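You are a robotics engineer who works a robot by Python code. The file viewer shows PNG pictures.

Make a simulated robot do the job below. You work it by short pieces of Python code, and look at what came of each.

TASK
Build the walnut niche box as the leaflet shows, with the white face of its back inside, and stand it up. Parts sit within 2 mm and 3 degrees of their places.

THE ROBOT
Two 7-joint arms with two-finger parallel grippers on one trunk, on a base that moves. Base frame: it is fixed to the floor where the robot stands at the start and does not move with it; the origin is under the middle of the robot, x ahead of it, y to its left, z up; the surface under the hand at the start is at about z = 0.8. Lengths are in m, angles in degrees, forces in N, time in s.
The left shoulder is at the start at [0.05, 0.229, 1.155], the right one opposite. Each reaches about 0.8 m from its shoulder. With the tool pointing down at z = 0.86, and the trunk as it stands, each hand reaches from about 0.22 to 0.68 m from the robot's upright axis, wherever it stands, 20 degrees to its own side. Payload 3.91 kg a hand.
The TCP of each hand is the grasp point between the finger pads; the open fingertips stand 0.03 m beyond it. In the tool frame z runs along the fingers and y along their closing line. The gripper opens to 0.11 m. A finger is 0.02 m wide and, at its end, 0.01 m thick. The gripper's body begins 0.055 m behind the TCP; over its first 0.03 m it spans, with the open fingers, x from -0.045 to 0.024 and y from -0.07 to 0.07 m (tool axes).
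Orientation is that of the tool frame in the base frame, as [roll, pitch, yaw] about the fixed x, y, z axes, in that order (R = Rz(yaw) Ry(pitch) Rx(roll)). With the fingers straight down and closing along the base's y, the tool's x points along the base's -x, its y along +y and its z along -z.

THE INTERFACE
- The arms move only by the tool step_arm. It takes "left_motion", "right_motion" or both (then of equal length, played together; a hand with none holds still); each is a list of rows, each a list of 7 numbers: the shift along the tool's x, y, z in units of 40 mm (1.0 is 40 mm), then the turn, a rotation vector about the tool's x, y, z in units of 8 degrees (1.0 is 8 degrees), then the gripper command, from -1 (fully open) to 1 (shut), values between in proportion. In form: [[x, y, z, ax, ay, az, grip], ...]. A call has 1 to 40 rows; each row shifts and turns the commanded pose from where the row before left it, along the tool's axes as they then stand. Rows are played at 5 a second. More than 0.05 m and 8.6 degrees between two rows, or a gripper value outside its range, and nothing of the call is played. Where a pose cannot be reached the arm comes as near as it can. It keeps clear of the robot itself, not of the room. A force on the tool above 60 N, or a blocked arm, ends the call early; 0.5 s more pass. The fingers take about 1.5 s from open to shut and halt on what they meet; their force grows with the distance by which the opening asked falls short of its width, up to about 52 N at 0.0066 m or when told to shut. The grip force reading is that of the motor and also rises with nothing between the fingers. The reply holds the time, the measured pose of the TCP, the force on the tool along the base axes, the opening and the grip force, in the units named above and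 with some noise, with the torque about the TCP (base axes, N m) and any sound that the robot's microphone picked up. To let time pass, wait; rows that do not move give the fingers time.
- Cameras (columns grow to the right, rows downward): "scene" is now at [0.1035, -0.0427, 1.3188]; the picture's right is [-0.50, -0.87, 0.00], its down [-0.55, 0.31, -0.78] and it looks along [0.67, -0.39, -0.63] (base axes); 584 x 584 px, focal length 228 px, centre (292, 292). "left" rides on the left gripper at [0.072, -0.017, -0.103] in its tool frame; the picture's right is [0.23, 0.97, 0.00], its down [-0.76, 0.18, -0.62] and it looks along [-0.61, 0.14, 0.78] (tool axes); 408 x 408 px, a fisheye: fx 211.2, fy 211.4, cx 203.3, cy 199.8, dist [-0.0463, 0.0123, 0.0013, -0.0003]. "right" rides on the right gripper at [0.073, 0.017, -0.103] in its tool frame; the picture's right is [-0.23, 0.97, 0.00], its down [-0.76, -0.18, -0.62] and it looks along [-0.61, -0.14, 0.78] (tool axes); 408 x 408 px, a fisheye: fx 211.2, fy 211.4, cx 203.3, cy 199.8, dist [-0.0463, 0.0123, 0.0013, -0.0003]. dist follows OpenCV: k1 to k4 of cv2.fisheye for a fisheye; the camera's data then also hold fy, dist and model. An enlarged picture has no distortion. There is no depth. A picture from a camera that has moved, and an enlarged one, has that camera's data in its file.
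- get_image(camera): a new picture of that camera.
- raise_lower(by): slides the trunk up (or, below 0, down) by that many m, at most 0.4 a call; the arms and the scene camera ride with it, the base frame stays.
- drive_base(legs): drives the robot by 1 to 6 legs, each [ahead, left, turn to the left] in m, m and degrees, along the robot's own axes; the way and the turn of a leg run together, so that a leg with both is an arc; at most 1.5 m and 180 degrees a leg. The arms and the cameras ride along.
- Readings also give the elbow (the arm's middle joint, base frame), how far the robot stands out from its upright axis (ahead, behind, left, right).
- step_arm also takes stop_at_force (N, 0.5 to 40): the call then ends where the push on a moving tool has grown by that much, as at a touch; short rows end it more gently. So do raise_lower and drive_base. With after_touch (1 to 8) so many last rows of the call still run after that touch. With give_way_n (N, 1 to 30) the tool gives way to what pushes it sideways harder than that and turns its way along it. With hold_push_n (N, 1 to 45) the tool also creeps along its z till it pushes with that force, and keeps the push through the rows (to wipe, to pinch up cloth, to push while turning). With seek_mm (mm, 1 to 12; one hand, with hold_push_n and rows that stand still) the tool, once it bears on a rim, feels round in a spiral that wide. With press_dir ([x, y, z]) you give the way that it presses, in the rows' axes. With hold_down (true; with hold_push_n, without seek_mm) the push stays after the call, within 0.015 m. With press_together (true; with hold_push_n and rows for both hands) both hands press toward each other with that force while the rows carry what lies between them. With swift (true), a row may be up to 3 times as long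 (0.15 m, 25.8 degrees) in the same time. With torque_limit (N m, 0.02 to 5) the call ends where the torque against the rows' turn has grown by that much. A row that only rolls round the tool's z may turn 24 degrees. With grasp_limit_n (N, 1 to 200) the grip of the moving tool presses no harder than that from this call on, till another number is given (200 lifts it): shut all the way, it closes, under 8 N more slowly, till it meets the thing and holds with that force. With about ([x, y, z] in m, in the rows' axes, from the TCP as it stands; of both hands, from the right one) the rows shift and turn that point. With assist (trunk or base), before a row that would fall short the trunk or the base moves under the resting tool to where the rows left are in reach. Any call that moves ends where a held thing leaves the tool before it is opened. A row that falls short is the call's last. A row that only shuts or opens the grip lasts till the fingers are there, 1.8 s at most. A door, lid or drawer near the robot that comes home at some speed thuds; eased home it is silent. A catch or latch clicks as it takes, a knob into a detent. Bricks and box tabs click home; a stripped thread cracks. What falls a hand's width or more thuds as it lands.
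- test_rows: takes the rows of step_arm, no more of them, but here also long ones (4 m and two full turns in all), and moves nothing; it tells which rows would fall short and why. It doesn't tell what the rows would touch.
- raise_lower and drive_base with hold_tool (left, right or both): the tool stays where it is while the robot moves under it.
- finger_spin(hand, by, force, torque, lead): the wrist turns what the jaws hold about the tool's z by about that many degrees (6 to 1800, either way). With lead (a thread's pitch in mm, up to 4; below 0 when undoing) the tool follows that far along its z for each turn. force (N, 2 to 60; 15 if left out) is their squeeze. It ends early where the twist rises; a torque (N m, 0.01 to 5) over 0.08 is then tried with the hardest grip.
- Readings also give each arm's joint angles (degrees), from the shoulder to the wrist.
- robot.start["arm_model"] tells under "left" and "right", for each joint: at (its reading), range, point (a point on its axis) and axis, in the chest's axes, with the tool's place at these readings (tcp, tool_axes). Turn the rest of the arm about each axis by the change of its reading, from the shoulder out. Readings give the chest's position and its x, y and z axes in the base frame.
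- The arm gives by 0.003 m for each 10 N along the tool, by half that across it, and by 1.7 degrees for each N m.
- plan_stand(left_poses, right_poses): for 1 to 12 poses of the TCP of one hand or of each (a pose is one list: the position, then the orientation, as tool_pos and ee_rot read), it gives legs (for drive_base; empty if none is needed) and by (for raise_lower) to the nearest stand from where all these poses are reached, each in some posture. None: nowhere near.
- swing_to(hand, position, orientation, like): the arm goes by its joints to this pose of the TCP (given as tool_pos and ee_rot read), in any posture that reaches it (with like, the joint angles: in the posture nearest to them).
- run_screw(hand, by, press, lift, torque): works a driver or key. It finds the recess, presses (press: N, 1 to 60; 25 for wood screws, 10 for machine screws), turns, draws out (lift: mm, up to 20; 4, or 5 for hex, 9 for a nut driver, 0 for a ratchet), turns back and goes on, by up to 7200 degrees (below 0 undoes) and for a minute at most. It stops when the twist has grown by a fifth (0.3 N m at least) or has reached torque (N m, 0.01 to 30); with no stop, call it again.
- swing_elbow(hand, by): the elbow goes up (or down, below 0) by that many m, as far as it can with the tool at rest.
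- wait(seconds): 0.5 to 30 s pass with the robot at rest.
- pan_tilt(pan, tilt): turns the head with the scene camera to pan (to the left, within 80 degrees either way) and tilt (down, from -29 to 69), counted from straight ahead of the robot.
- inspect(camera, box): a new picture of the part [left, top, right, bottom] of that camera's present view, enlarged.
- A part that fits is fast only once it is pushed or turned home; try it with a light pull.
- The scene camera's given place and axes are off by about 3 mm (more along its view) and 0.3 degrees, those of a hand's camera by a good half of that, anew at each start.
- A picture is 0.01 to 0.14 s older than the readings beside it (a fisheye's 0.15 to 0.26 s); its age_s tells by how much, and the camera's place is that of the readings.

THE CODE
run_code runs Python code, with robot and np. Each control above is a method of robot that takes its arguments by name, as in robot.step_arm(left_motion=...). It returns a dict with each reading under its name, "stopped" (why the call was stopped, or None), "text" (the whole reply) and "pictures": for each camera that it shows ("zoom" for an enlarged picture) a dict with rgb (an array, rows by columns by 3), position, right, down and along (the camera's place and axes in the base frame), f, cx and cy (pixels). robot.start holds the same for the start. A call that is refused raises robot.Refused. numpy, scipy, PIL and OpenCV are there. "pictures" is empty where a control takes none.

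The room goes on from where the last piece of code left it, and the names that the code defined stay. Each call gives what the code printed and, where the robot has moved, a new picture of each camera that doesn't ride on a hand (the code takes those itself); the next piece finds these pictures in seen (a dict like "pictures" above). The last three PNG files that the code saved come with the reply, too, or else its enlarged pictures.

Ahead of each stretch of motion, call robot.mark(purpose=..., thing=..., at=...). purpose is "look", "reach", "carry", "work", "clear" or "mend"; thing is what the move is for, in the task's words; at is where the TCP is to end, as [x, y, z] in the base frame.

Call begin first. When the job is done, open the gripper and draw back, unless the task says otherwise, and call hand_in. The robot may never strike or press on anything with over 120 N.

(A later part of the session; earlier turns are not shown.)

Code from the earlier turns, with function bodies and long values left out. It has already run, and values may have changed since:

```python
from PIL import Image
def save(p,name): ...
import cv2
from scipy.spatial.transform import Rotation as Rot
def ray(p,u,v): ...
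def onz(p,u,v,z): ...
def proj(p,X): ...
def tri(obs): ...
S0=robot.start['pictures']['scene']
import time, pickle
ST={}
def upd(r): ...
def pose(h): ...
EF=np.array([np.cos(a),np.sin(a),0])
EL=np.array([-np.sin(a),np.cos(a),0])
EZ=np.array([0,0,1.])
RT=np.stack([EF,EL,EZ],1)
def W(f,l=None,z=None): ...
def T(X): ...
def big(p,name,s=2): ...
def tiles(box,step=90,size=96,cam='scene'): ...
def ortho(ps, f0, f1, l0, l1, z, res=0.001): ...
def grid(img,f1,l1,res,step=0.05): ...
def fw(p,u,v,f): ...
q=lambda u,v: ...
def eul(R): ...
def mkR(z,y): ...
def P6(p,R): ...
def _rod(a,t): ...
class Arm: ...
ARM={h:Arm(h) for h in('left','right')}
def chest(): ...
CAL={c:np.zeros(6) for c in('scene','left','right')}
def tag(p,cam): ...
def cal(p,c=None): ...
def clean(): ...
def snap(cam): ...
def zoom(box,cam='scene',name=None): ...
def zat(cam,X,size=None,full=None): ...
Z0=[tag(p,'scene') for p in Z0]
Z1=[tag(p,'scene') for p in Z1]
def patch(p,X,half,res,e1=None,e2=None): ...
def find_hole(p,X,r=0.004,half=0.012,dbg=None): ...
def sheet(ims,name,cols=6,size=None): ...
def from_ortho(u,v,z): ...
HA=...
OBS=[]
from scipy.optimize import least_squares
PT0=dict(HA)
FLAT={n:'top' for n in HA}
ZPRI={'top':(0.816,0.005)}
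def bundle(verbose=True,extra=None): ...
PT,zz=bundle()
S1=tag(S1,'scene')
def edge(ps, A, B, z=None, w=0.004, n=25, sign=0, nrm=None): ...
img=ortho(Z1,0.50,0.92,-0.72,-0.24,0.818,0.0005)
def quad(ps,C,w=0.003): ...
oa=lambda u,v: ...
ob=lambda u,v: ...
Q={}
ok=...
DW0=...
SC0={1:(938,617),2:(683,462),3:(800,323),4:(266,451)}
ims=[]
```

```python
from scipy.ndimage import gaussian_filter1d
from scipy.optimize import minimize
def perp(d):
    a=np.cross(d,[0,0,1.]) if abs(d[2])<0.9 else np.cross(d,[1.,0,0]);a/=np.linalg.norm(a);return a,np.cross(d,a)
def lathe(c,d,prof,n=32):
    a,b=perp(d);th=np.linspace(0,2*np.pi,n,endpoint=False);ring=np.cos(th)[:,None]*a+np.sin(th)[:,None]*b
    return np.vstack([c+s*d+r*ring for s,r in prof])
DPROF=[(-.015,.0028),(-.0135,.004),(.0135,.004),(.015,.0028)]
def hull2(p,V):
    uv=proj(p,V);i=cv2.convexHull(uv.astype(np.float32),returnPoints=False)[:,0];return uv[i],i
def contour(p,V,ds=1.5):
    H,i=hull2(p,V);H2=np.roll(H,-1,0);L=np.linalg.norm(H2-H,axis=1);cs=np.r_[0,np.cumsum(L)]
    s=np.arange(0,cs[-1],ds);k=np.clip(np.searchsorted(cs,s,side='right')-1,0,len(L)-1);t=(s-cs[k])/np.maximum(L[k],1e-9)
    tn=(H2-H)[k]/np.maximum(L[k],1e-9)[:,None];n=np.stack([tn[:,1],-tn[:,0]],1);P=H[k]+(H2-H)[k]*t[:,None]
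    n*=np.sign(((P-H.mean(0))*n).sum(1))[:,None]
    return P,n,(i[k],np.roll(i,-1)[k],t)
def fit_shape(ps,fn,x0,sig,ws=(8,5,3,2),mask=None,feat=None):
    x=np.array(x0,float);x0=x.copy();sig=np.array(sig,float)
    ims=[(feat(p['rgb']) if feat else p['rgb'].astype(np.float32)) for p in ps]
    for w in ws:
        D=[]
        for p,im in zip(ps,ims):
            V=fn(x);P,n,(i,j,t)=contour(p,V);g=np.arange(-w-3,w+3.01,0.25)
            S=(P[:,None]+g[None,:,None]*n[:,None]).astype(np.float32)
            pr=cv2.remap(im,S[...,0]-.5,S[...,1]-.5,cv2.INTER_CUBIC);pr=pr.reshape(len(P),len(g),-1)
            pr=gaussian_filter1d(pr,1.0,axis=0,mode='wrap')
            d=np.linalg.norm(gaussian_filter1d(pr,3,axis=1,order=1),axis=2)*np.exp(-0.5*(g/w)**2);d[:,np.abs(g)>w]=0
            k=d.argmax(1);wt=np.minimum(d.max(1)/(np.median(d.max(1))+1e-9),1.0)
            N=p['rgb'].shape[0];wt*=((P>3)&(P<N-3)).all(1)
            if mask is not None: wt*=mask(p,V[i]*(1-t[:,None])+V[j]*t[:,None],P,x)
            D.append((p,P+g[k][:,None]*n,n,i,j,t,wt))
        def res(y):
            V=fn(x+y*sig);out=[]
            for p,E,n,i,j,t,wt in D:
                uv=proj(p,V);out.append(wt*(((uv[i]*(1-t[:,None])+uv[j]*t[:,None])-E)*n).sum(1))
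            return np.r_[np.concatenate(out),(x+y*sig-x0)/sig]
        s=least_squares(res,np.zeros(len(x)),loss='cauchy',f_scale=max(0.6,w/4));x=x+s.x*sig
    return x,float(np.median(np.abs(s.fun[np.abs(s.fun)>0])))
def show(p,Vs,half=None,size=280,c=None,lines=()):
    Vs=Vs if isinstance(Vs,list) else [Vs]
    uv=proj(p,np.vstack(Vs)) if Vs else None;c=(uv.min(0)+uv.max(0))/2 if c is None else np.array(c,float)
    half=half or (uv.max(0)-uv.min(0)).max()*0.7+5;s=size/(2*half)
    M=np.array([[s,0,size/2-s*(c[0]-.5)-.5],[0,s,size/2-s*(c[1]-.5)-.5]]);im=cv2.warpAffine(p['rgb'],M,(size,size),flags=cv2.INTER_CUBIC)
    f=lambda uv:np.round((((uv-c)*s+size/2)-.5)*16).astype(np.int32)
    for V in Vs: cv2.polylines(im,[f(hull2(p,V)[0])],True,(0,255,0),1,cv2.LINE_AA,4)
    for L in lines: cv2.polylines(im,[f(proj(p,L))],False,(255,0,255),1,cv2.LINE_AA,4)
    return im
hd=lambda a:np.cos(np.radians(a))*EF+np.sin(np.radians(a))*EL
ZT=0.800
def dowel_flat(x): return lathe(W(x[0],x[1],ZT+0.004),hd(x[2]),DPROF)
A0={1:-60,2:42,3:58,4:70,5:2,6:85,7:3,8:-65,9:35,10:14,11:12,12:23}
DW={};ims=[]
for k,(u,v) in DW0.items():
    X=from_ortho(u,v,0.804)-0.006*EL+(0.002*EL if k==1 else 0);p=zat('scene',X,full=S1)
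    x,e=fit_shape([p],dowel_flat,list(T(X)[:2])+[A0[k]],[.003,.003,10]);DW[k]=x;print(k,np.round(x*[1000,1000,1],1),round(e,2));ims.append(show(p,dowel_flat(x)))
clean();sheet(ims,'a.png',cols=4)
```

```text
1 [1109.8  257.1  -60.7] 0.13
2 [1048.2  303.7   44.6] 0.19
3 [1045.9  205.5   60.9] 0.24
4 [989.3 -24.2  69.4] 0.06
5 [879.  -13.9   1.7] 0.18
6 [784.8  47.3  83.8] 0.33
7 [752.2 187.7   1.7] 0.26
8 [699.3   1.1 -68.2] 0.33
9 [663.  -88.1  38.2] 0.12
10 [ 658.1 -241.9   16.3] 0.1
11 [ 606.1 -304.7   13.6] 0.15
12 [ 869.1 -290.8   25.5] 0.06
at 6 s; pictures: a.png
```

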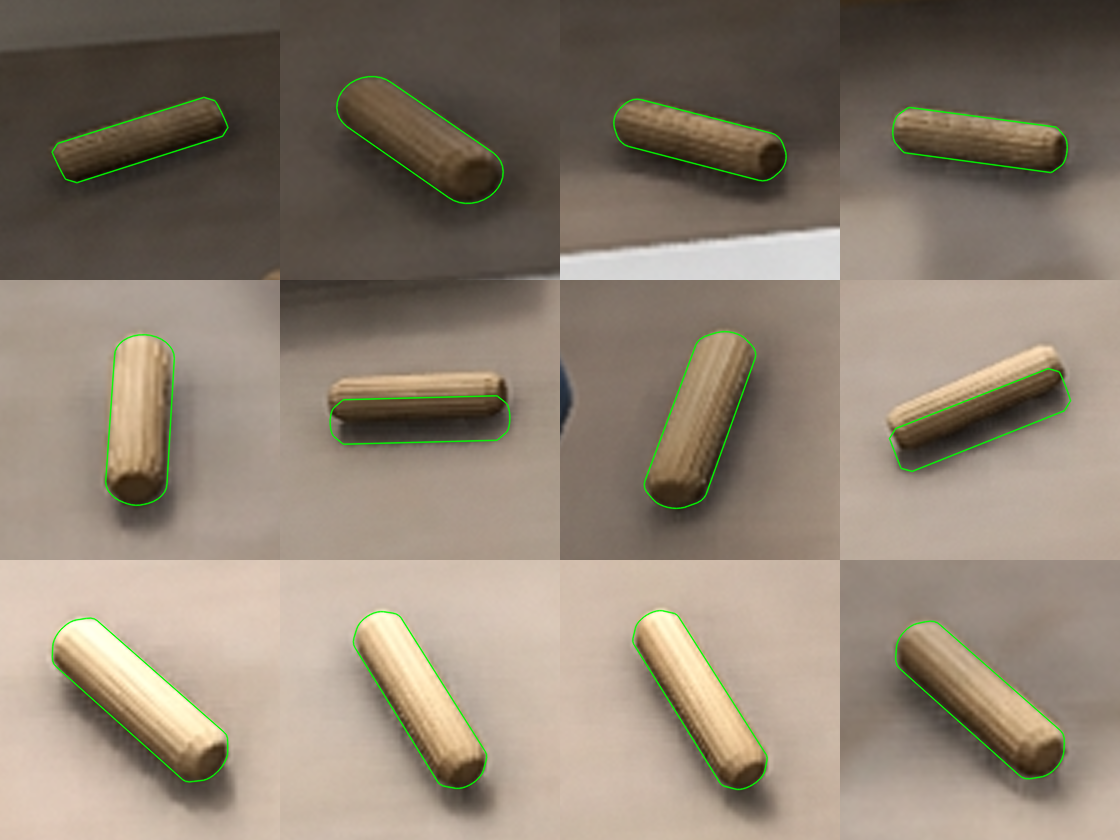

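```python
def chroma(im):
    f=cv2.GaussianBlur(im.astype(np.float32),(0,0),0.8);return (400*(f[...,0]-f[...,2])/(f.sum(2)+20))[...,None].astype(np.float32)
def fit_dowel(ps,x0):
    x,e=fit_shape(ps,dowel_flat,x0,[.003,.003,10],ws=(8,5,3),feat=chroma)
    return fit_shape(ps,dowel_flat,x,[.001,.001,3],ws=(2,1.5))
ims=[]
for k,(u,v) in DW0.items():
    X=from_ortho(u,v,0.804)-0.006*EL;p=zat('scene',X,full=S1)
    x,e=fit_dowel([p],list(T(X)[:2])+[A0[k]]);print(k,np.round(x*[1000,1000,1],1),np.round((x-DW[k])*[1000,1000,1],1));DW[k]=x
    if k in(6,8): ims.append(show(p,dowel_flat(x)))
SPROF=[(0,.005),(.0006,.005),(.046,.0035),(.050,.0016)]   # from head to tip
def screw_flat(x):
    d=hd(x[2])-0.033*EZ;d/=np.linalg.norm(d);return lathe(W(x[0],x[1],ZT+0.005)-0.025*hd(x[2]),d,SPROF)
SC={}
for k,a in {1:-119,2:4,3:99,4:87}.items():
    X=from_ortho(*SC0[k],0.804)-0.006*EL;p=zat('scene',X,full=S1)
    x,e=fit_shape([p],screw_flat,list(T(X)[:2])+[a],[.002,.002,4],ws=(4,3,2));SC[k]=x;print('screw',k,np.round(x*[1000,1000,1],1),e);ims.append(show(p,screw_flat(x)))
sheet(ims,'a.png',cols=3,size=360)
pl=zoom([70,0,230,160],'left');pr=zoom([180,0,340,160],'right');pleg=zoom([60,380,260,580])
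sheet([pl['rgb'],pr['rgb']],'b.png',size=612);save(pleg,'c.png');clean()
A=ARM['left'];print('max reach',max(np.linalg.norm(A.fk(np.array([0,0,0,e,0,0,0.]))[2][5]-A.pt[1]) for e in range(2,40)),[ (e,round(np.linalg.norm(A.fk(np.array([0,0,0,e,0,0,0.]))[2][5]-A.pt[1]),3)) for e in (2,15,30,45,90,144)])
```

```text
1 [1109.8  257.3  -60.8] [-0.   0.2 -0.1]
2 [1048.2  303.8   44.3] [ 0.1  0.1 -0.3]
3 [1045.9  205.5   60.9] [ 0. -0.  0.]
4 [989.3 -24.2  69.1] [-0.  -0.  -0.3]
5 [879.  -13.8   1.9] [0.1 0.  0.2]
6 [790.9  48.5  85.1] [6.  1.3 1.3]
7 [752.2 187.7   1.8] [ 0.  -0.   0.1]
8 [704.6   2.4 -65.5] [5.4 1.3 2.7]
9 [663.1 -88.1  38. ] [ 0.  -0.  -0.1]
10 [ 658.2 -241.9   16.3] [ 0.1  0.  -0. ]
11 [ 606.2 -304.7   13.7] [ 0.  -0.   0.1]
12 [ 869.1 -290.8   25.5] [ 0. -0. -0.]
screw 1 [ 578.4 -540.8 -119.6] 0.43497813685828385
screw 2 [ 731.3 -287.     5.5] 0.655385294647955
screw 3 [ 869.8 -400.5  101.2] 0.23282074195676483
screw 4 [743.7 127.7  84.7] 0.5064103105648775
max reach 0.611225845064382 [(2, np.float64(0.611)), (15, np.float64(0.61)), (30, np.float64(0.599)), (45, np.float64(0.579)), (90, np.float64(0.46)), (144, np.float64(0.227))]
at 6 s; pictures: a.png, b.png, c.png
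```

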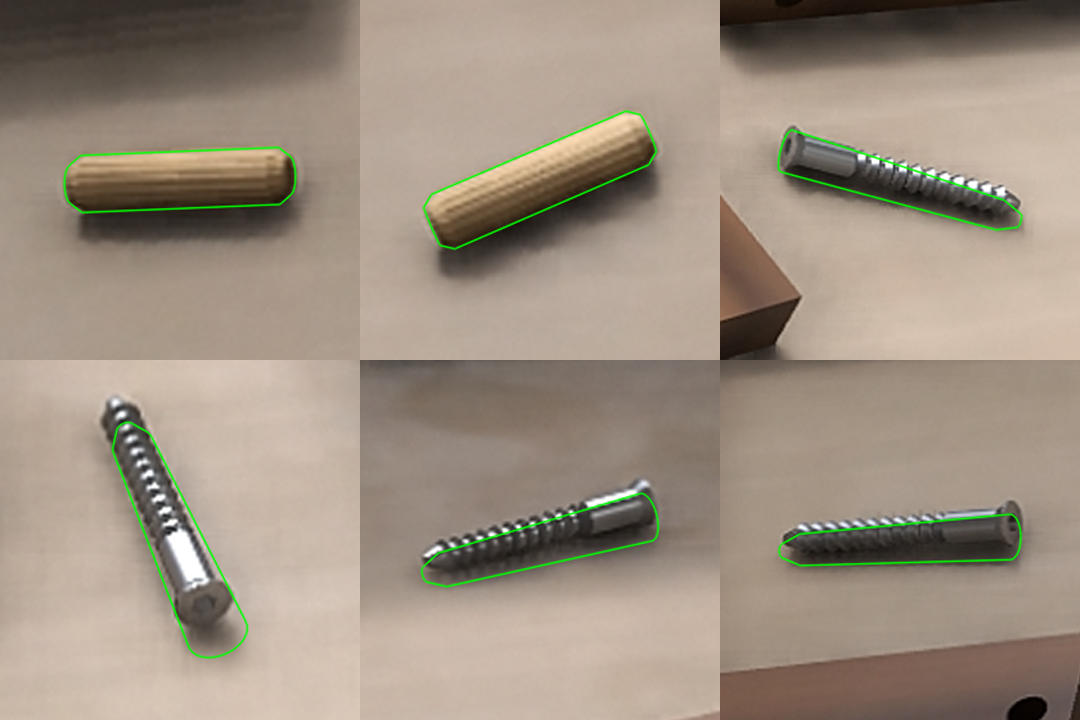

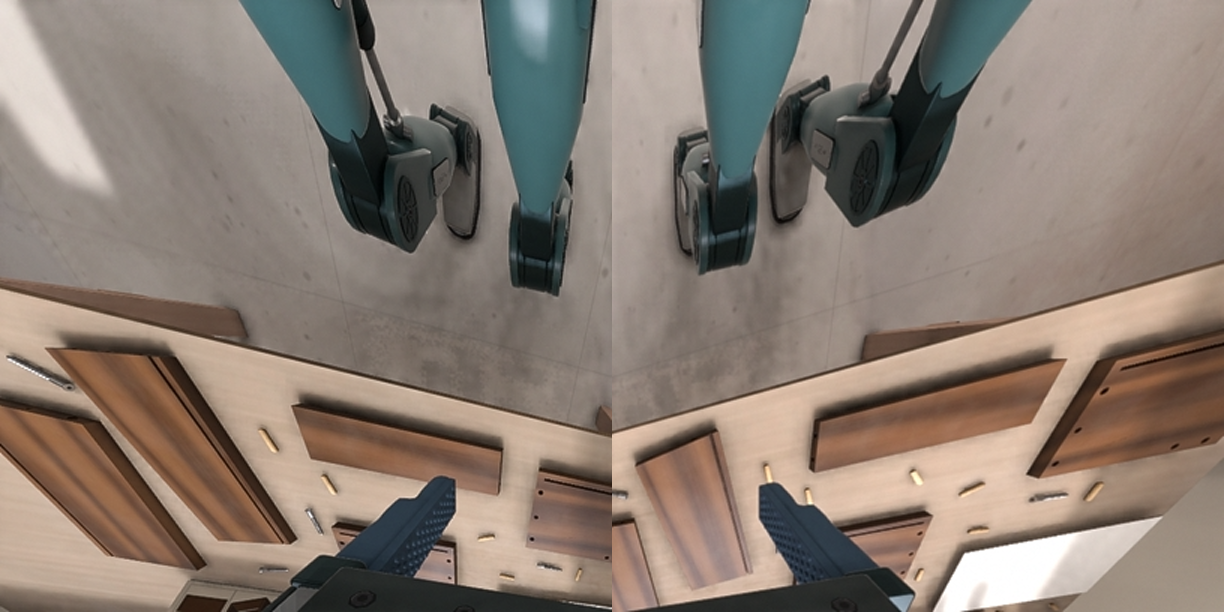

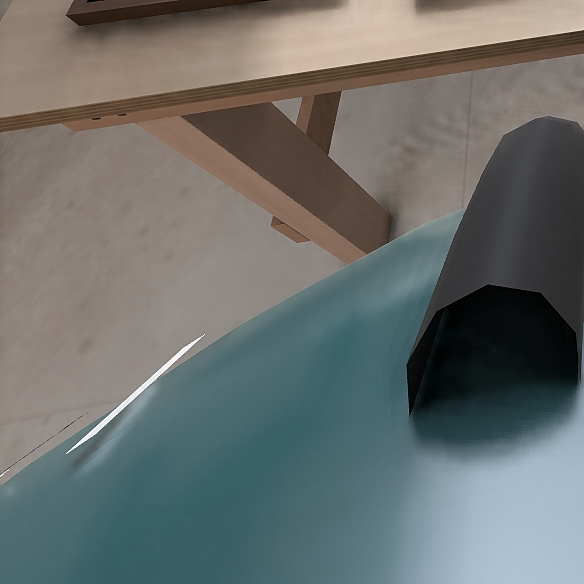

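```python
c,C=chest();rb=np.array([0.0678,-0.1849,0])
for a,b in [((536,292),(250,222)),((412,250),(112,270)),((462,238),(80,252))]:
    X,e=tri([(pl,a[0]/1.5,a[1]/1.5),(pr,b[0]/1.5,b[1]/1.5)]);print(np.round((X-rb)@C,3),np.round(e,3))
print('leg foot',T(onz(pleg,388,240,0)),T(onz(pleg,389,211,0)),T(onz(pleg,348,263,0)), T(onz(S0,221,444,0)),T(onz(S0,232,440,0)))
print('table corners',T(onz(S1,39,424,0.8)))
a,b,ok=edge(Z1+Z0,W(0.496,0.1,0.8),W(0.499,-0.6,0.8),w=0.006);print('front edge',T(a),T(b),ok)
a,b,ok=edge(Z1+Z0,W(0.6,0.34,0.8),W(1.1,0.34,0.8),w=0.008);print('left edge',T(a),T(b),ok)
# screws by their two ends
def screw_from(p,head,tip):
    h=onz(p,*head,ZT+0.005);t=onz(p,*tip,ZT+0.0035);return h,t
```

```text
[0.19  0.139 0.38 ] [0.001 0.001]
[ 0.189 -0.124  0.368] [0.001 0.001]
[ 0.082 -0.136 -0.028] [0.003 0.003]
leg foot [0.5803 0.2666 0.    ] [0.6207 0.2719 0.    ] [0.5587 0.3239 0.    ] [0.5474 0.3261 0.    ] [0.5606 0.2729 0.    ]
table corners [0.4932 0.3327 0.8   ]
front edge [0.4963 0.1    0.8   ] [ 0.5015 -0.6     0.8   ] 0.96
left edge [0.6    0.3374 0.8   ] [1.1    0.3408 0.8   ] 0.4166666666666667
at 6 s; pictures: none, as the robot has not moved
```

```python
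def box(x0,x1,y0,y1,z0,z1): return np.array([[x,y,z] for x in(x0,x1) for y in(y0,y1) for z in(z0,z1)],float)
def gparts(h,op):
    s=1 if h=='right' else -1
    al=np.array([-0.61,-0.14*s,0.78]);rt=np.array([-0.23*s,0.97,0]);dn=np.cross(al,rt)
    cam=np.array([0.0725,0.017*s,-0.103])+box(-.022,.022,-.022,.022,-.04,.003)@np.stack([rt,dn,al])
    return [box(-.01,.01,op/2,op/2+.01,-.055,.03),box(-.01,.01,-op/2-.01,-op/2,-.055,.03),box(-.045,.024,-.07,.07,-.085,-.055),box(-.045,.03,-.07,.07,-.11,-.085),cam,
            lathe(np.zeros(3),EZ,[(-.11,.045),(-.135,.045)],12),lathe(np.zeros(3),EZ,[(-.15,.045),(-.235,.045)],12)]
def gworld(h,p=None,R=None,op=None):
    if p is None: p,R=pose(h)
    return [p+V@R.T for V in gparts(h,ST[h+'_grip_width'] if op is None else op)]
p=zoom([385,90,584,310]);a=show(p,gworld('right'),half=292,size=800,c=(292,292))
p=[z for z in Z0][0]
pf=zoom([85,125,155,195],'left');pg=zoom([255,160,325,230],'left')
G=gworld('left');b=show(pf,G[:2],half=204,size=400,c=(204,204));c_=show(pg,G[:2],half=204,size=400,c=(204,204))
Image.fromarray(np.hstack([a,np.vstack([b,c_])])).save('a.png');clean()
```

```text
at 6 s; pictures: a.png
```

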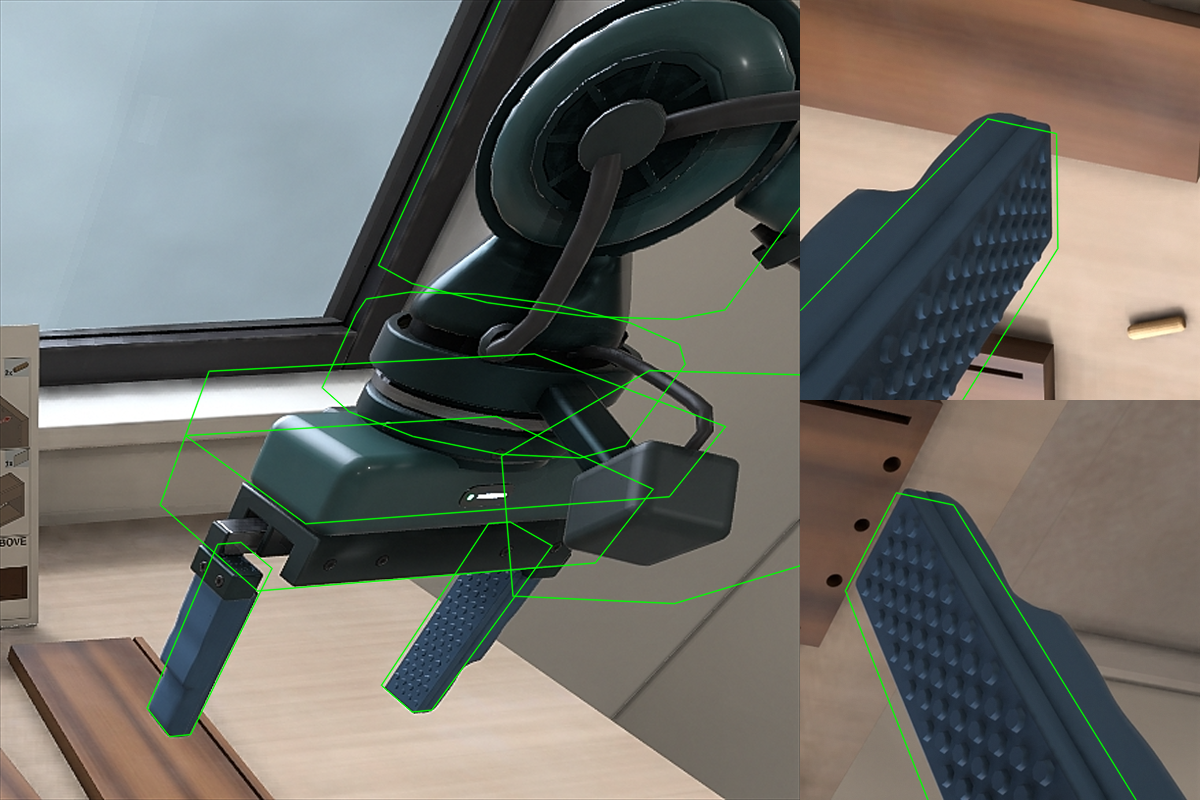

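```python
from scipy.spatial.transform import Slerp
def gparts(h,op):
    s=1 if h=='right' else -1
    al=np.array([-0.61,-0.14*s,0.78]);rt=np.array([-0.23*s,0.97,0]);dn=np.cross(al,rt)
    cam=np.array([0.0725,0.017*s,-0.103])+box(-.015,.015,-.015,.015,-.03,.002)@np.stack([rt,dn,al])
    return [box(-.01,.01,op/2,op/2+.01,0.,.03),box(-.01,.01,-op/2-.01,-op/2,0.,.03),box(-.01,.01,op/2,op/2+.017,-.055,0.),box(-.01,.01,-op/2-.017,-op/2,-.055,0.),
            box(-.045,.024,-.07,.07,-.085,-.055),box(-.045,.03,-.07,.07,-.11,-.085),cam,
            lathe(np.zeros(3),EZ,[(-.11,.04),(-.135,.04)],12),lathe(np.zeros(3),EZ,[(-.15,.045),(-.235,.045)],12)]
G2=lambda op:float(np.clip(1-2*op/0.11,-1,1))
GR={'left':-1.0,'right':-1.0}
def rang(A,B): return np.degrees(np.linalg.norm(Rot.from_matrix(A.T@B).as_rotvec()))
def wp(p,R,g=None,v=0.22,w=40): return dict(p=np.array(p,float),R=R,g=g,v=v,w=w)
def sample(h,wps,start=None,n=None,smooth=0.35,g0=None):
    p0,R0=start or pose(h);P=[p0];R=[R0];G=[GR[h] if g0 is None else g0];t=[0.]
    for w in wps:
        R1=R[-1] if w['R'] is None else w['R'];g=G[-1] if w['g'] is None else w['g']
        t.append(t[-1]+max(np.linalg.norm(w['p']-P[-1])/w['v'],rang(R[-1],R1)/w['w'],abs(g-G[-1])*0.5,1e-3));P.append(w['p']);R.append(R1);G.append(g)
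    t=np.array(t);P=np.array(P);sl=Slerp(t,Rot.from_matrix(np.array(R)));Tt=t[-1]+smooth
    n=n or max(1,int(np.ceil(Tt/0.2)));out=[]
    for k in range(1,n+1):
        ts=np.clip(k*Tt/n-np.linspace(0,smooth,9),0,t[-1])
        out.append((np.array([np.interp(ts,t,P[:,i]).mean() for i in range(3)]),sl(ts).mean().as_matrix(),float(np.interp(ts,t,G).mean())))
    return out
def torows(h,S,start=None):
    p,R=start or pose(h);rows=[]
    for p1,R1,g in S:
        rows.append([float(x) for x in np.r_[R.T@(p1-p)/0.04,np.degrees(Rot.from_matrix(R.T@R1).as_rotvec())/8,np.clip(g,-1,1)]]);p,R=p1,R1
    return rows
def stand(f,l,hd_,z=1.155):
    a=np.radians(hd_);C=RT@np.array([[np.cos(a),-np.sin(a),0],[np.sin(a),np.cos(a),0],[0,0,1]]);return W(f,l,z),C
def simulate(h,S,q=None,ch=None,null=0.02):
    A=ARM[h];c,C=ch or chest();q=np.array(ST[h+'_joint angles'] if q is None else q,float);Qs=[];E=[];EL_=[]
    for p,R,g in S:
        q,e=A.ik(C.T@(p-c),C.T@R,q,it=18,null=null);Qs.append(q);E.append(e);EL_.append(c+C@A.fk(q)[2][3])
    Qs=np.array(Qs);return dict(q=Qs,err=max(E),margin=min(A.margin(q).min() for q in Qs),elbow=np.array(EL_),travel=np.abs(np.diff(Qs,axis=0)).sum())
def status(hs=('left','right')):
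    for h in hs:
        p,R=pose(h);print(h,'T',np.round(T(p)*1000,1),'z',np.round(T(R[:,2]),3),'x',np.round(T(R[:,0]),3),'F',np.round(T(ST[h+'_force']),1),'M',np.round(T(ST[h+'_wrist_torque']),2),'w',ST[h+'_grip_width'],'gf',ST[h+'_grip_force'],'q',np.round(ST[h+'_joint angles']).astype(int).tolist(),'el',np.round(T(ST[h+'_elbow']),2))
KNOWN=('time_s','left_','right_','trunk travel','robot x','stands out','chest ','head pan')
def extra(r):
    t=[l for l in r['text'].split('\n') if l.strip() and not l.startswith(KNOWN)]
    if t or r.get('stopped'): print('>>',r.get('stopped') if not t else '',' | '.join(t))
def play(rows,test=True,**kw):
    n=max(len(v) for v in rows.values())
    if test and n<=40:
        t=robot.test_rows(**{h+'_motion':v for h,v in rows.items()})['text']
        if 'every row is in reach' not in t: print('TEST:',t);raise RuntimeError('not in reach')
    for i in range(0,n,40):
        part={h+'_motion':v[i:i+40] for h,v in rows.items()}
        if test and n>40:
            t=robot.test_rows(**part)['text']
            if 'every row is in reach' not in t: print('TEST:',t);raise RuntimeError('not in reach')
        r=upd(robot.step_arm(**part,**kw));extra(r)
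        for h,v in rows.items(): GR[h]=v[i:i+40][-1][6]
        if r['stopped']: break
    return r
def mk(left=None,right=None,smooth=0.35):
    D={h:w for h,w in(('left',left),('right',right)) if w};n=max(len(sample(h,w,smooth=smooth)) for h,w in D.items())
    return {h:sample(h,w,n=n,smooth=smooth) for h,w in D.items()}
def go(left=None,right=None,smooth=0.35,test=True,**kw):
    return play({h:torows(h,S) for h,S in mk(left,right,smooth).items()},test=test,**kw)
def mark(purpose,thing,at): robot.mark(purpose=purpose,thing=thing,at=[round(float(x),4) for x in at])
def tilt(az,al,cam):
    # tool pointing toward azimuth az (table frame), al degrees off straight down; cam=+1 camera on top, -1 camera under
    z=np.sin(np.radians(al))*hd(az)-np.cos(np.radians(al))*EZ;x=cam*(np.cos(np.radians(al))*hd(az)+np.sin(np.radians(al))*EZ)
    return np.stack([x,np.cross(z,x),z],1)
def pin_pick(c,az,al,cam,L=0.030,back=0.0035,clr=0.0005,zt=None):
    R=tilt(az,al,cam);corner=np.array([-cam*0.01,0,0.03])
    X=c-hd(az)*(L/2-back);X[2]=(ZT if zt is None else zt)+clr
    p=X-R@corner;return p,R,R.T@(c+hd(az)*L/2-p),R.T@hd(az)
def pin_put(tip,az,al,cam,tipT):
    R=tilt(az,90-al,-cam);return tip-R@tipT,R
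def dcen(k): return W(DW[k][0],DW[k][1],ZT+0.004)
def search(h,c,a,hole,ch,q,start,al=42,azs=range(-180,180,30),top=6,L=0.03):
    out=[]
    for az in(a,a+180):
        for cam in(1,-1):
            p,R,tipT,dT=pin_pick(c,az,al,cam,L=L)
            S=sample(h,[wp(p+0.06*EZ,R,w=80,v=.4),wp(p,R,v=.4)],start=start);s1=simulate(h,S,q,ch)
            if s1['err']>0.002: continue
            for az2 in azs:
                p2,R2=pin_put(hole,az2,al,cam,tipT)
                S=sample(h,[wp(p+0.05*EZ,R,v=.4),wp(p2+0.06*EZ,R2,w=80,v=.4),wp(p2,R2,v=.4)],start=(p,R));s2=simulate(h,S,s1['q'][-1],ch)
                if s2['err']<0.002: out.append((rang(start[1],R)+rang(R,R2)+4*max(0,25-min(s1['margin'],s2['margin'])),round(az),cam,az2,round(s1['margin']),round(s2['margin']),round(rang(start[1],R)),round(rang(R,R2)),round(min(s1['elbow'][:,2].min(),s2['elbow'][:,2].min()),2),s2['q'][-1],(p2,R2)))
    out.sort(key=lambda o:o[0])
    for o in out[:top]: print(np.round(o[:9],2).tolist(),np.round(o[9]))
    return out
ch=stand(0.22,-0.10,0);c0,C0=chest();p,R=pose('left');st=(ch[0]+ch[1]@C0.T@(p-c0),ch[1]@C0.T@R)
t0=time.time()
for k,hn in((7,'Ab2'),(6,'Ab1'),(8,'Ab1'),(9,'Ab1')):
    print(k,hn);o=search('left',dcen(k),DW[k][2],PT[hn],ch,ST['left_joint angles'],st,top=4)
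print(time.time()-t0)
```

```text
7 Ab2
[202.64, 2.0, -1.0, -150.0, 8.0, 8.0, 42.0, 93.0, 1.07] [  73.   25.  -90.   44.  -60.  106. -131.]
[212.91, 2.0, -1.0, -120.0, 8.0, 12.0, 42.0, 104.0, 1.06] [  66.   43.  -82.   67.  -55.   85. -104.]
[228.19, 2.0, -1.0, -90.0, 8.0, 12.0, 42.0, 119.0, 1.06] [ 58.  59. -77.  90. -58.  57. -79.]
[246.64, 2.0, -1.0, -60.0, 8.0, 12.0, 42.0, 137.0, 1.08] [ 51.  68. -77. 110. -86.  29. -34.]
6 Ab1
[245.54, 85.0, -1.0, -90.0, 9.0, 15.0, 93.0, 90.0, 1.08] [ 55.  72. -82. 110. -59.  47. -77.]
[248.13, 85.0, -1.0, -120.0, 9.0, 15.0, 93.0, 93.0, 1.07] [ 61.  58. -81.  93. -57.  75. -98.]
[248.21, 265.0, 1.0, 90.0, 10.0, 9.0, 93.0, 90.0, 1.05] [  91.   10. -124.  100.  -94.  105.    1.]
[250.6, 85.0, -1.0, -60.0, 9.0, 14.0, 93.0, 95.0, 1.08] [  56.   80.  -92.  127. -101.   19.  -21.]
8 Ab1
[289.5, -65.0, 1.0, -180.0, 11.0, 9.0, 119.0, 107.0, 1.07] [  79.   29. -104.   71.  -61.  104.   42.]
[292.09, 115.0, -1.0, -60.0, 4.0, 7.0, 119.0, 90.0, 1.08] [  68.   80. -105.  127. -101.   17.  -19.]
[294.32, -65.0, 1.0, 90.0, 11.0, 4.0, 119.0, 93.0, 1.07] [  88.   12. -120.  100.  -97.  108.    1.]
[294.55, 115.0, -1.0, -90.0, 4.0, 7.0, 119.0, 93.0, 1.08] [ 63.  72. -91. 110. -56.  45. -79.]
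9 Ab1
[202.36, 38.0, -1.0, -150.0, 11.0, 15.0, 56.0, 90.0, 1.08] [  72.   43.  -93.   79.  -57.   94. -118.]
[204.16, 38.0, -1.0, -120.0, 11.0, 15.0, 56.0, 92.0, 1.08] [ 64.  58. -86.  93. -55.  74. -99.]
[207.51, 218.0, 1.0, 60.0, 10.0, 12.0, 56.0, 92.0, 1.05] [  94.   10. -129.  118. -113.  102.   -7.]
[213.15, 38.0, -1.0, -90.0, 11.0, 15.0, 56.0, 101.0, 1.1] [ 58.  72. -85. 110. -58.  46. -78.]
8.142332792282104
at 6 s; pictures: none, as the robot has not moved
```

```python
def base():
    x,y,h=ST['robot x, y, heading'];return T([x,y,0])[:2],h+24.9
def drive_to(f,l,h,**kw):
    (f0,l0),h0=base();th=np.radians(h-h0);a=np.radians(h0)
    d=np.array([[np.cos(a),np.sin(a)],[-np.sin(a),np.cos(a)]])@np.array([f-f0,l-l0])
    if abs(th)>1e-3: d=np.linalg.solve(np.array([[np.sin(th),-(1-np.cos(th))],[1-np.cos(th),np.sin(th)]])/th,d)
    r=upd(robot.drive_base(legs=[[float(d[0]),float(d[1]),float(h-h0)]],**kw));extra(r);print('base',np.round(base()[0],4),round(base()[1],1),'out',ST['stands out']);return r
AL=42
p,R,tipT,dT=pin_pick(dcen(7),DW[7][2],AL,-1)
mark('reach','dowel',p)
drive_to(0.22,-0.10,0)
go(left=[wp(p+0.10*EZ-0.03*EF,R,G2(0.04)),wp(p+0.035*EZ,R,G2(0.03))])
status(['left'])
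Lh=snap('left');save(Lh,'a.png')
```

```text
base [ 0.2212 -0.1025] -0.5 out [0.415, 0.295, 0.548, 0.561]
>>  left joints allow a turn about the tool's z of: [90.0, -330.0]
left T [729.3 184.2 865.8] z [ 0.666  0.021 -0.745] x [-0.745 -0.02  -0.667] F [-0.4 -0.2 -0.6] M [ 0.   -0.01  0.  ] w 0.0305 gf 0.0 q [68, 64, -92, 114, -150, 55, -106] el [0.41 0.4  1.1 ]
at 9 s; pictures: scene, a.png
```

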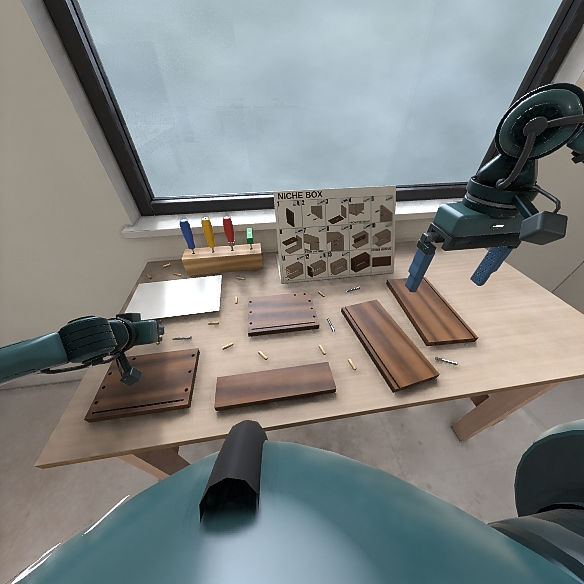

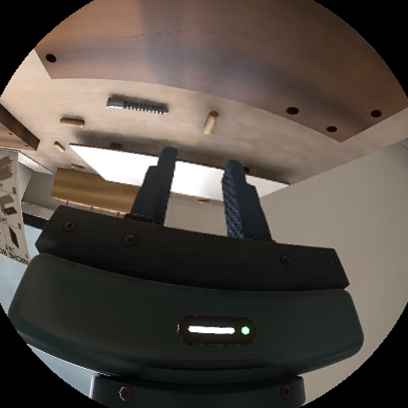

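```python
print('aim',np.round(T(p+0.035*EZ)*1000,1),'rot err',rang(R,pose('left')[1]))
VN=[0]
def observe(cam,names,dbg=None,half=0.008):
    VN[0]+=1;vn='%s%d'%(cam,VN[0]);full=snap(cam);N=full['rgb'].shape[0];out=[]
    for n in names:
        uv=proj(full,PT[n])[0]
        if cam!='scene' and np.hypot(*(uv-N/2))>215: continue
        if uv.min()<8 or uv.max()>N-8: continue
        p=zat(cam,PT[n],full=full);h=find_hole(p,PT[n],dbg=dbg,half=half)
        if h and h['s']>10 and h['rms']<0.00015 and 0.0032<h['r']<0.0045:
            OBS.append((n,p,h['uv'],vn));out.append('%s %s'%(n,np.round(T(h['X']-PT[n])[:2]*1000,1)))
    print(cam,*out)
dbg=[]
observe('left',[n for n in PT],dbg);observe('scene',[n for n in PT],None)
PT,zz=bundle()
print({n:np.round(T(PT[n])*1000,1).tolist() for n in('Ab1','Ab2','Bb1')})
ZT=zz['top']-0.018
pz=zat('left',dcen(7),size=100);x,e=fit_dowel([pz],DW[7]);print(x,e,DW[7])
clean();sheet(dbg+[show(pz,dowel_flat(x))],'a.png',size=200)
```

```text
aim [728.1 186.9 864.5] rot err 0.323195498513237
left Ab2 [0.7 0.4] Ar1 [ 0.8 -1.3] Ar2 [ 0.7 -1.1] At2 [ 1.1 -1.4] Bb2 [-0.3  1. ] Bbs [-0.4  1.3]
scene Ab1 [-0.1  0.1] Ab2 [0.1 0.1] Abs [-0.   0.1] Ar2 [-0.1  0.1] At1 [-0.   0.1] At2 [0.  0.2] Ats [-0.   0.1] Bb1 [0.  0.1] Bb2 [0.  0.1] Bbs [-0.1  0. ] Br1 [0.  0.1] Br2 [0.1 0.1] Bt1 [-0.   0.1] Bt2 [0.  0.1] Bts [0.1 0.1]
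scene [ 3.41 -2.03  0.65] [0.095 0.172 0.003] sd [1.4  1.24 1.18] [0.076 0.068 0.069]
left [-0.77  2.01  0.03] [-0.006  0.007  0.067] sd [0.85 1.43 1.  ] [0.06  0.093 0.073]
right [-0.24 -0.3  -1.27] [-0.109 -0.042  0.08 ] sd [1.41 1.5  1.23] [0.112 0.102 0.111]
z {'top': np.float64(0.818579832079683)} rms mm 0.04704326013034844 view dev 0.3721613619728426 pt sd [0.9664 1.3684]
{'Ab1': [592.6, 82.2, 818.6], 'Ab2': [680.6, 82.6, 818.6], 'Bb1': [763.6, -60.6, 818.6]}
[0.7546 0.1876 2.1257] 0.3526252298701505 [0.7522 0.1877 1.8392]
at 9 s; pictures: a.png
```

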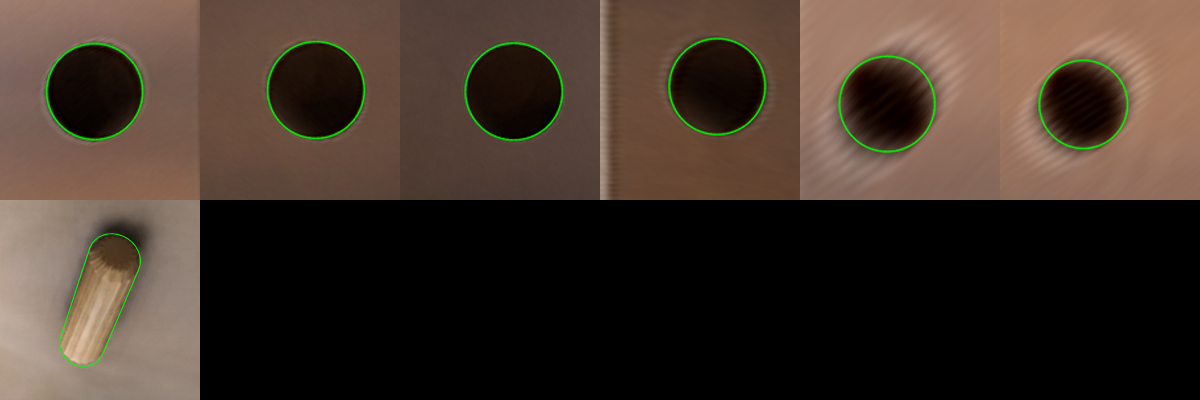

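```python
DW[7]=x
p0,R0=pose('left');G=gworld('left')
ims=[]
for s in(1,-1):
    X=p0+R0@[0.0,s*ST['left_grip_width']/2,0.03];pz=zat('left',X,size=50)
    ims.append(show(pz,[G[0] if s>0 else G[1]],half=204,size=580,c=(204,204)))
X=p0+R0@[0,0,0.02];pz=zat('scene',X,size=50);ims.append(show(pz,G[:2],half=292,size=580,c=(292,292)))
ims.append(show(pz,[],half=292,size=580,c=(292,292)))
clean();sheet(ims,'a.png',cols=2)
```

```text
at 9 s; pictures: a.png
```

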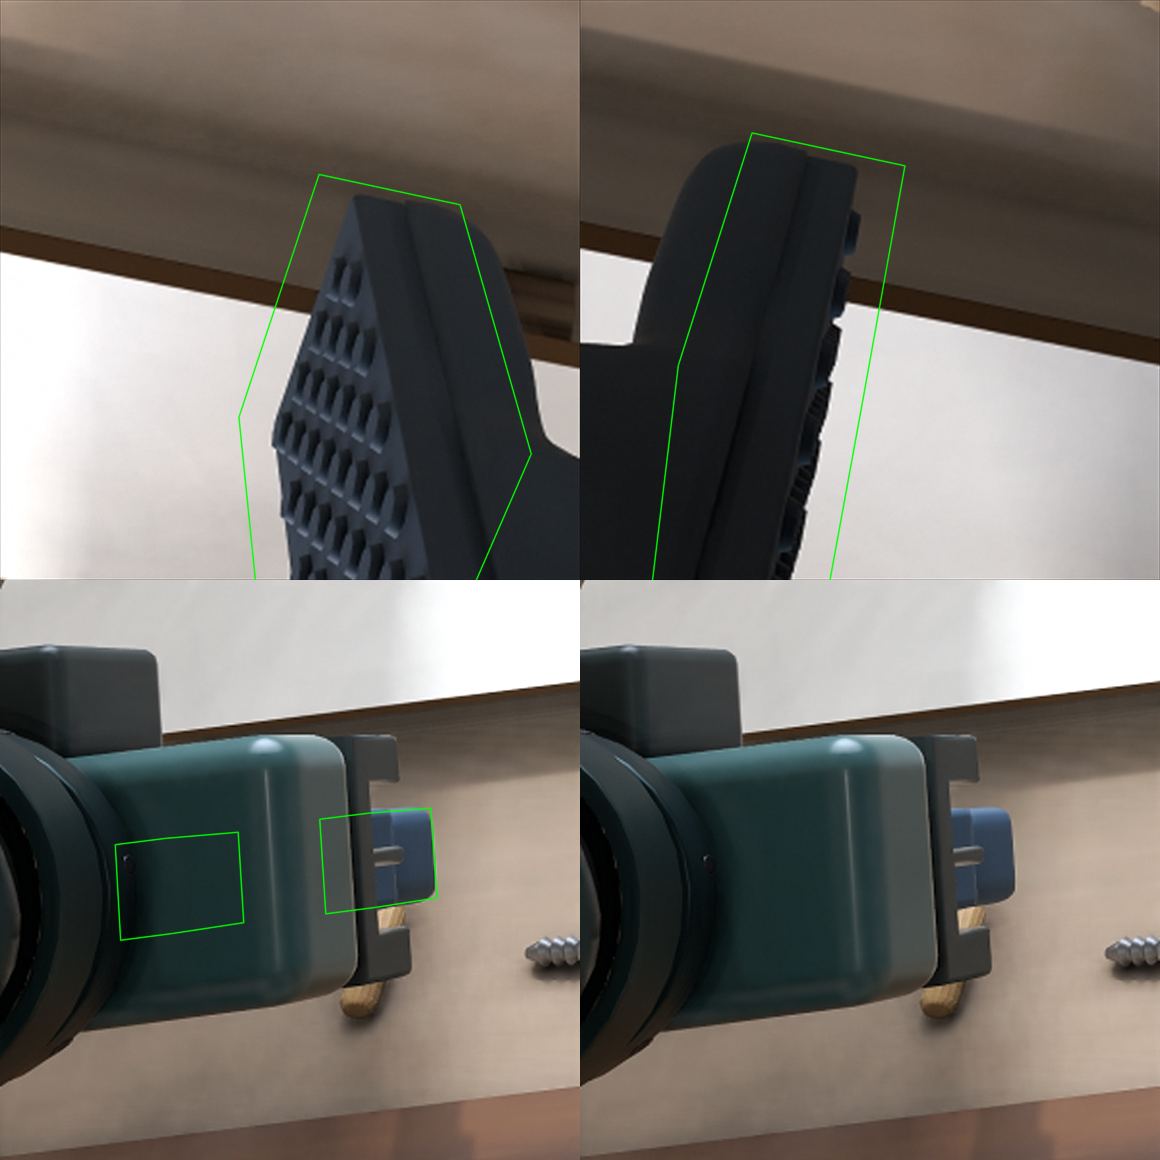

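```python
p,R,tipT,dT=pin_pick(dcen(7),DW[7][2],AL,-1)
mark('reach','dowel',p)
go(left=[wp(p+0.005*EZ,R,v=0.08)]);status(['left']);print('aim',np.round(T(p+0.005*EZ)*1000,1))
go(left=[wp(p-0.003*EZ,R,v=0.006)],smooth=0.0,stop_at_force=2.5);status(['left']);print('aim',np.round(T(p)*1000,1))
p1,R1=pose('left');print('corner',T(p1+R1@[0.01,0,0.03]))
```

```text
>>  left joints allow a turn about the tool's z of: [100.0, -330.0]
left T [728.9 189.6 833.5] z [ 0.671  0.028 -0.741] x [-0.74  -0.028 -0.672] F [0.  0.  0.2] M [ 0.02  0.03 -0.01] w 0.0305 gf 0.1 q [64, 62, -93, 111, -155, 52, -103] el [0.42 0.4  1.08]
aim [730.5 186.7 835.1]
>>  left joints allow a turn about the tool's z of: [100.0, -330.0] | stopped in row 7 (left hand): the force on the tool changed by as much as was asked; the commanded pose now lies on the row's line, as far along as the tool got
left T [728.9 187.3 828.5] z [ 0.671  0.028 -0.741] x [-0.74  -0.028 -0.672] F [-0.1  0.3 -0.8] M [-0.02  0.    0.02] w 0.0305 gf 0.2 q [64, 62, -93, 110, -156, 52, -102] el [0.42 0.39 1.08]
aim [730.5 186.7 830.1]
corner [0.7416 0.1878 0.7996]
at 13 s; pictures: scene
```

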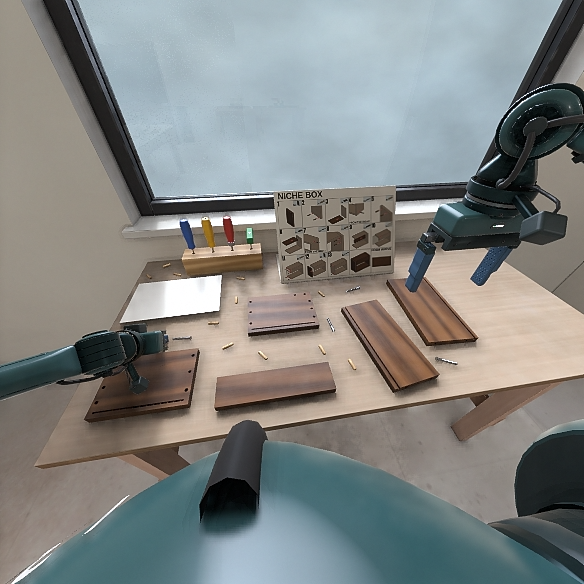

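```python
def grip(h,op,n=1,**kw):
    g=1.0 if op is None else G2(op)
    return play({h:[[0,0,0,0,0,0,g]]*n},test=False,**kw)
KNOWN=KNOWN+('left joints allow','right joints allow',' left joints allow',' right joints allow')
mark('reach','dowel',pose('left')[0])
grip('left',None,grasp_limit_n=40);status(['left'])
p1,R1=pose('left');pz=zat('left',dcen(7),size=70)
x,e=fit_shape([pz],dowel_flat,DW[7],[.001,.001,3],ws=(10,6,3));print(x,e)
clean();sheet([show(pz,[dowel_flat(DW[7])],half=204,size=600,c=(204,204)),show(pz,[],half=204,size=600,c=(204,204))],'a.png')
```

```text
left T [728.9 187.4 828.5] z [ 0.67   0.022 -0.742] x [-0.741 -0.034 -0.67 ] F [0.2 0.1 0.1] M [ 0.04 -0.01  0.02] w 0.0062 gf 48.2 q [64, 62, -93, 110, -156, 52, -103] el [0.42 0.39 1.08]
[ 0.7551  0.1878 -2.838 ] 0.36660986943342344
at 14 s; pictures: scene, a.png
```

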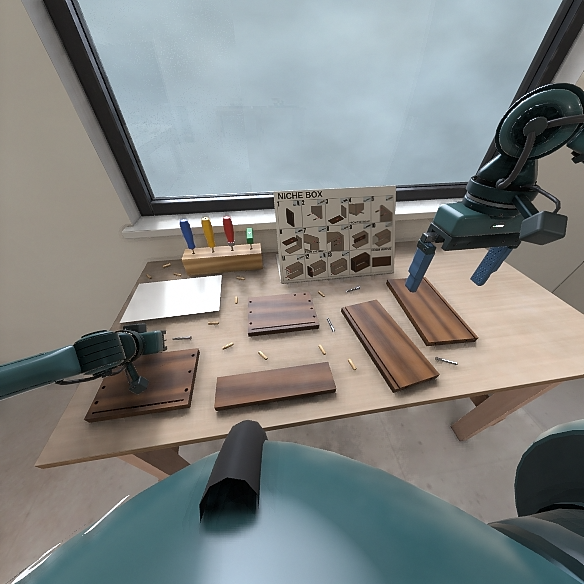

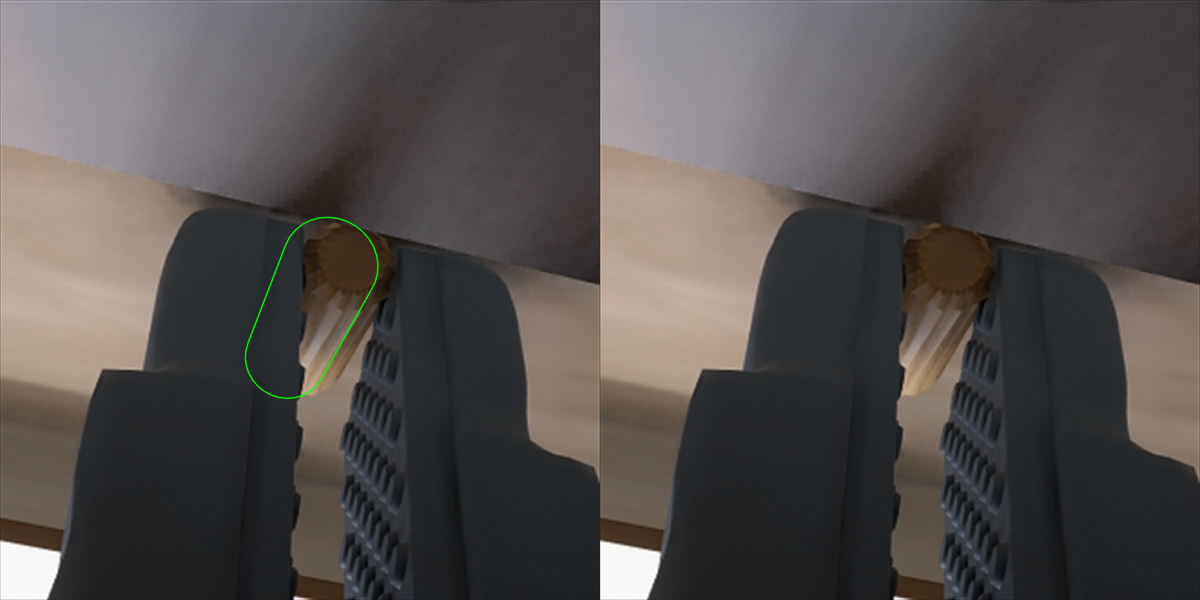

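```python
p1,R1=pose('left')
tipT=R1.T@(dcen(7)+hd(DW[7][2])*0.015-p1);tipT[1]=0;print(tipT,dT)
p2,R2=pin_put(PT['Ab2']+0.008*EZ,-120,AL,-1,tipT)
mark('carry','dowel',p2-0.018*EZ)
go(left=[wp(p1+0.05*EZ,R1,v=0.15),wp(p2+0.04*EZ,R2),wp(p2,R2,v=0.08)]);status(['left']);print('aim',np.round(T(p2)*1000,1),rang(R2,pose('left')[1]))
CMD={'left':(p2,R2),'right':pose('right')}
def dowel_hand(h):
    p,R=pose(h)
    def fn(x):
        d=np.array([x[3],x[4],1.]);d/=np.linalg.norm(d);d=-(RT@(d*[-1,-1,1]))
        return lathe(W(x[0],x[1],x[2])-0.015*d,d,DPROF)
    return fn
p1,R1=pose('left');tip=p1+R1@tipT;x0=list(T(tip))+[0,0];fn=dowel_hand('left')
ps=zat('scene',tip+0.01*EZ,size=48);pz=zat('left',tip+0.01*EZ,size=80)
clean();sheet([show(q,[fn(x0),lathe(PT['Ab2'],EZ,[(0,.004)])],half=q['rgb'].shape[0]/2,size=600,c=[q['rgb'].shape[0]/2]*2) for q in(ps,pz)],'a.png')
```

```text
[-0.0142  0.      0.045 ] [-0.7431  0.      0.6691]
left T [692.8 101.9 868.9] z [-0.372 -0.642 -0.67 ] x [-0.333 -0.582  0.742] F [1.1 0.1 0.2] M [0.03 0.01 0.01] w 0.0062 gf 47.9 q [65, 43, -77, 68, -57, 87, -102] el [0.49 0.33 1.06]
aim [692.6 103.3 867.3] 0.1749145638709296
at 18 s; pictures: scene, a.png
```

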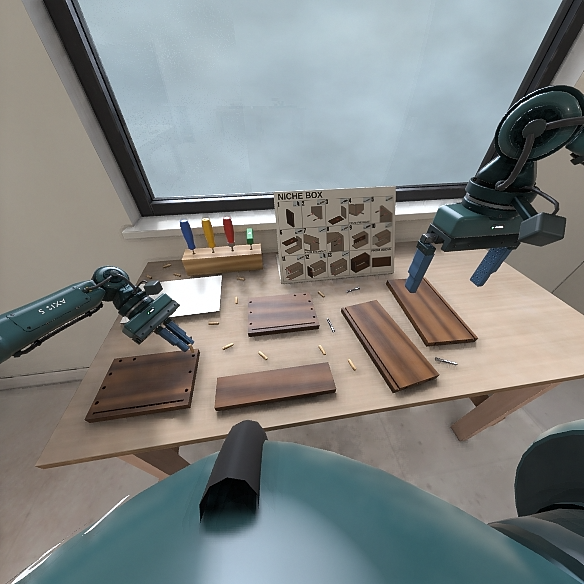

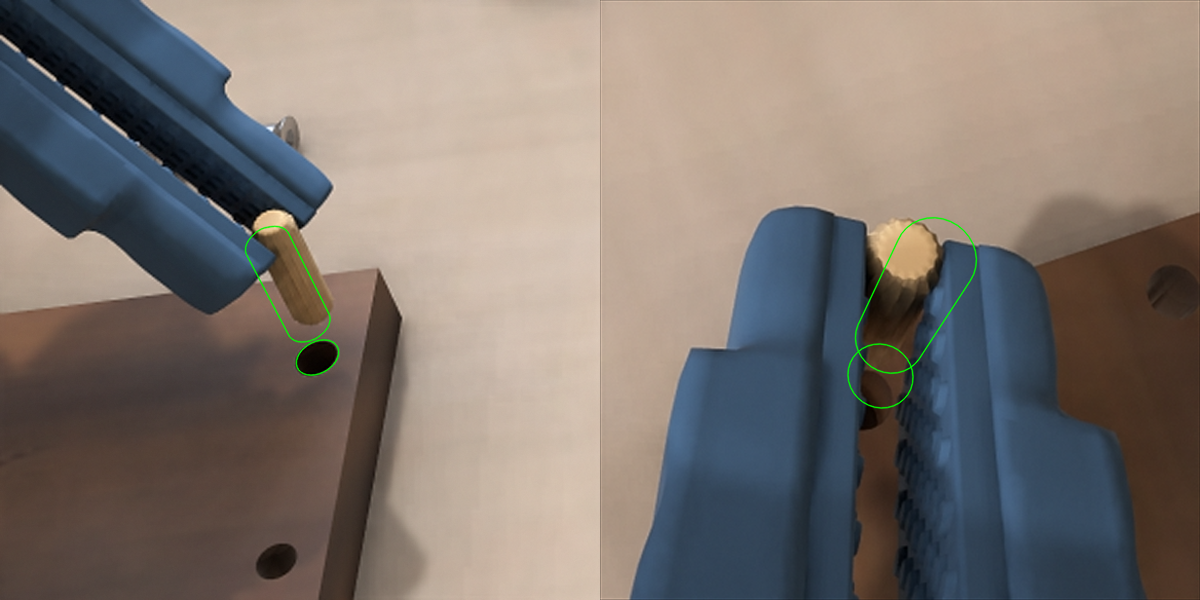

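```python
for i in range(3):
    r=robot.get_image(camera='left');print([k for k in r if k!='pictures'][:8],r.get('time_s'),r.get('left_tool_pos'),T(r['pictures']['left']['position']),r['pictures']['left']['age_s'])
print(r['text'])
print(T(pz['raw']['position']), T(p1+R1@[0.072,-0.017,-0.103]))
```

```text
['stopped', 'text', 'taken'] None None [0.7253 0.1171 0.992 ] 0.219
['stopped', 'text', 'taken'] None None [0.7253 0.1171 0.992 ] 0.219
['stopped', 'text', 'taken'] None None [0.7253 0.1171 0.992 ] 0.219
taken
[0.7253 0.1171 0.992 ] [0.7218 0.1176 0.9913]
at 18 s; pictures: none, as the robot has not moved
```

```python
for i in range(3):
    r=upd(robot.wait(seconds=0.5));print(ST['time_s'],np.round(T(pose('left')[0])*1000,1),np.round(T(ST['chest position'])*1000,1),np.round(T(pose('right')[0])*1000,1),ST['left_force'])
p1,R1=pose('left');tip=p1+R1@tipT;x0=list(T(tip))+[0,0]
ps=zat('scene',tip+0.01*EZ,size=48);pz=zat('left',tip+0.01*EZ,size=80)
print(R1.T@(pz['raw']['position']-p1))
clean();sheet([show(q,[fn(x0),lathe(PT['Ab2'],EZ,[(0,.004)])],half=q['rgb'].shape[0]/2,size=600,c=[q['rgb'].shape[0]/2]*2) for q in(ps,pz)],'a.png')
```

```text
18.4 [692.8 101.9 868.9] [ 219.   -98.4 1155.2] [ 586.2 -408.6 1094.4] [0.2, -0.7, -0.7]
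18.9 [692.9 102.  869.1] [ 219.   -98.4 1155.2] [ 586.2 -408.6 1094.4] [0.6, -0.3, 0.5]
19.4 [692.9 102.  869.1] [ 219.   -98.4 1155.2] [ 586.2 -408.6 1094.4] [0.2, 1.1, 0.9]
[ 0.0714 -0.0202 -0.1045]
at 19 s; pictures: scene, a.png
```

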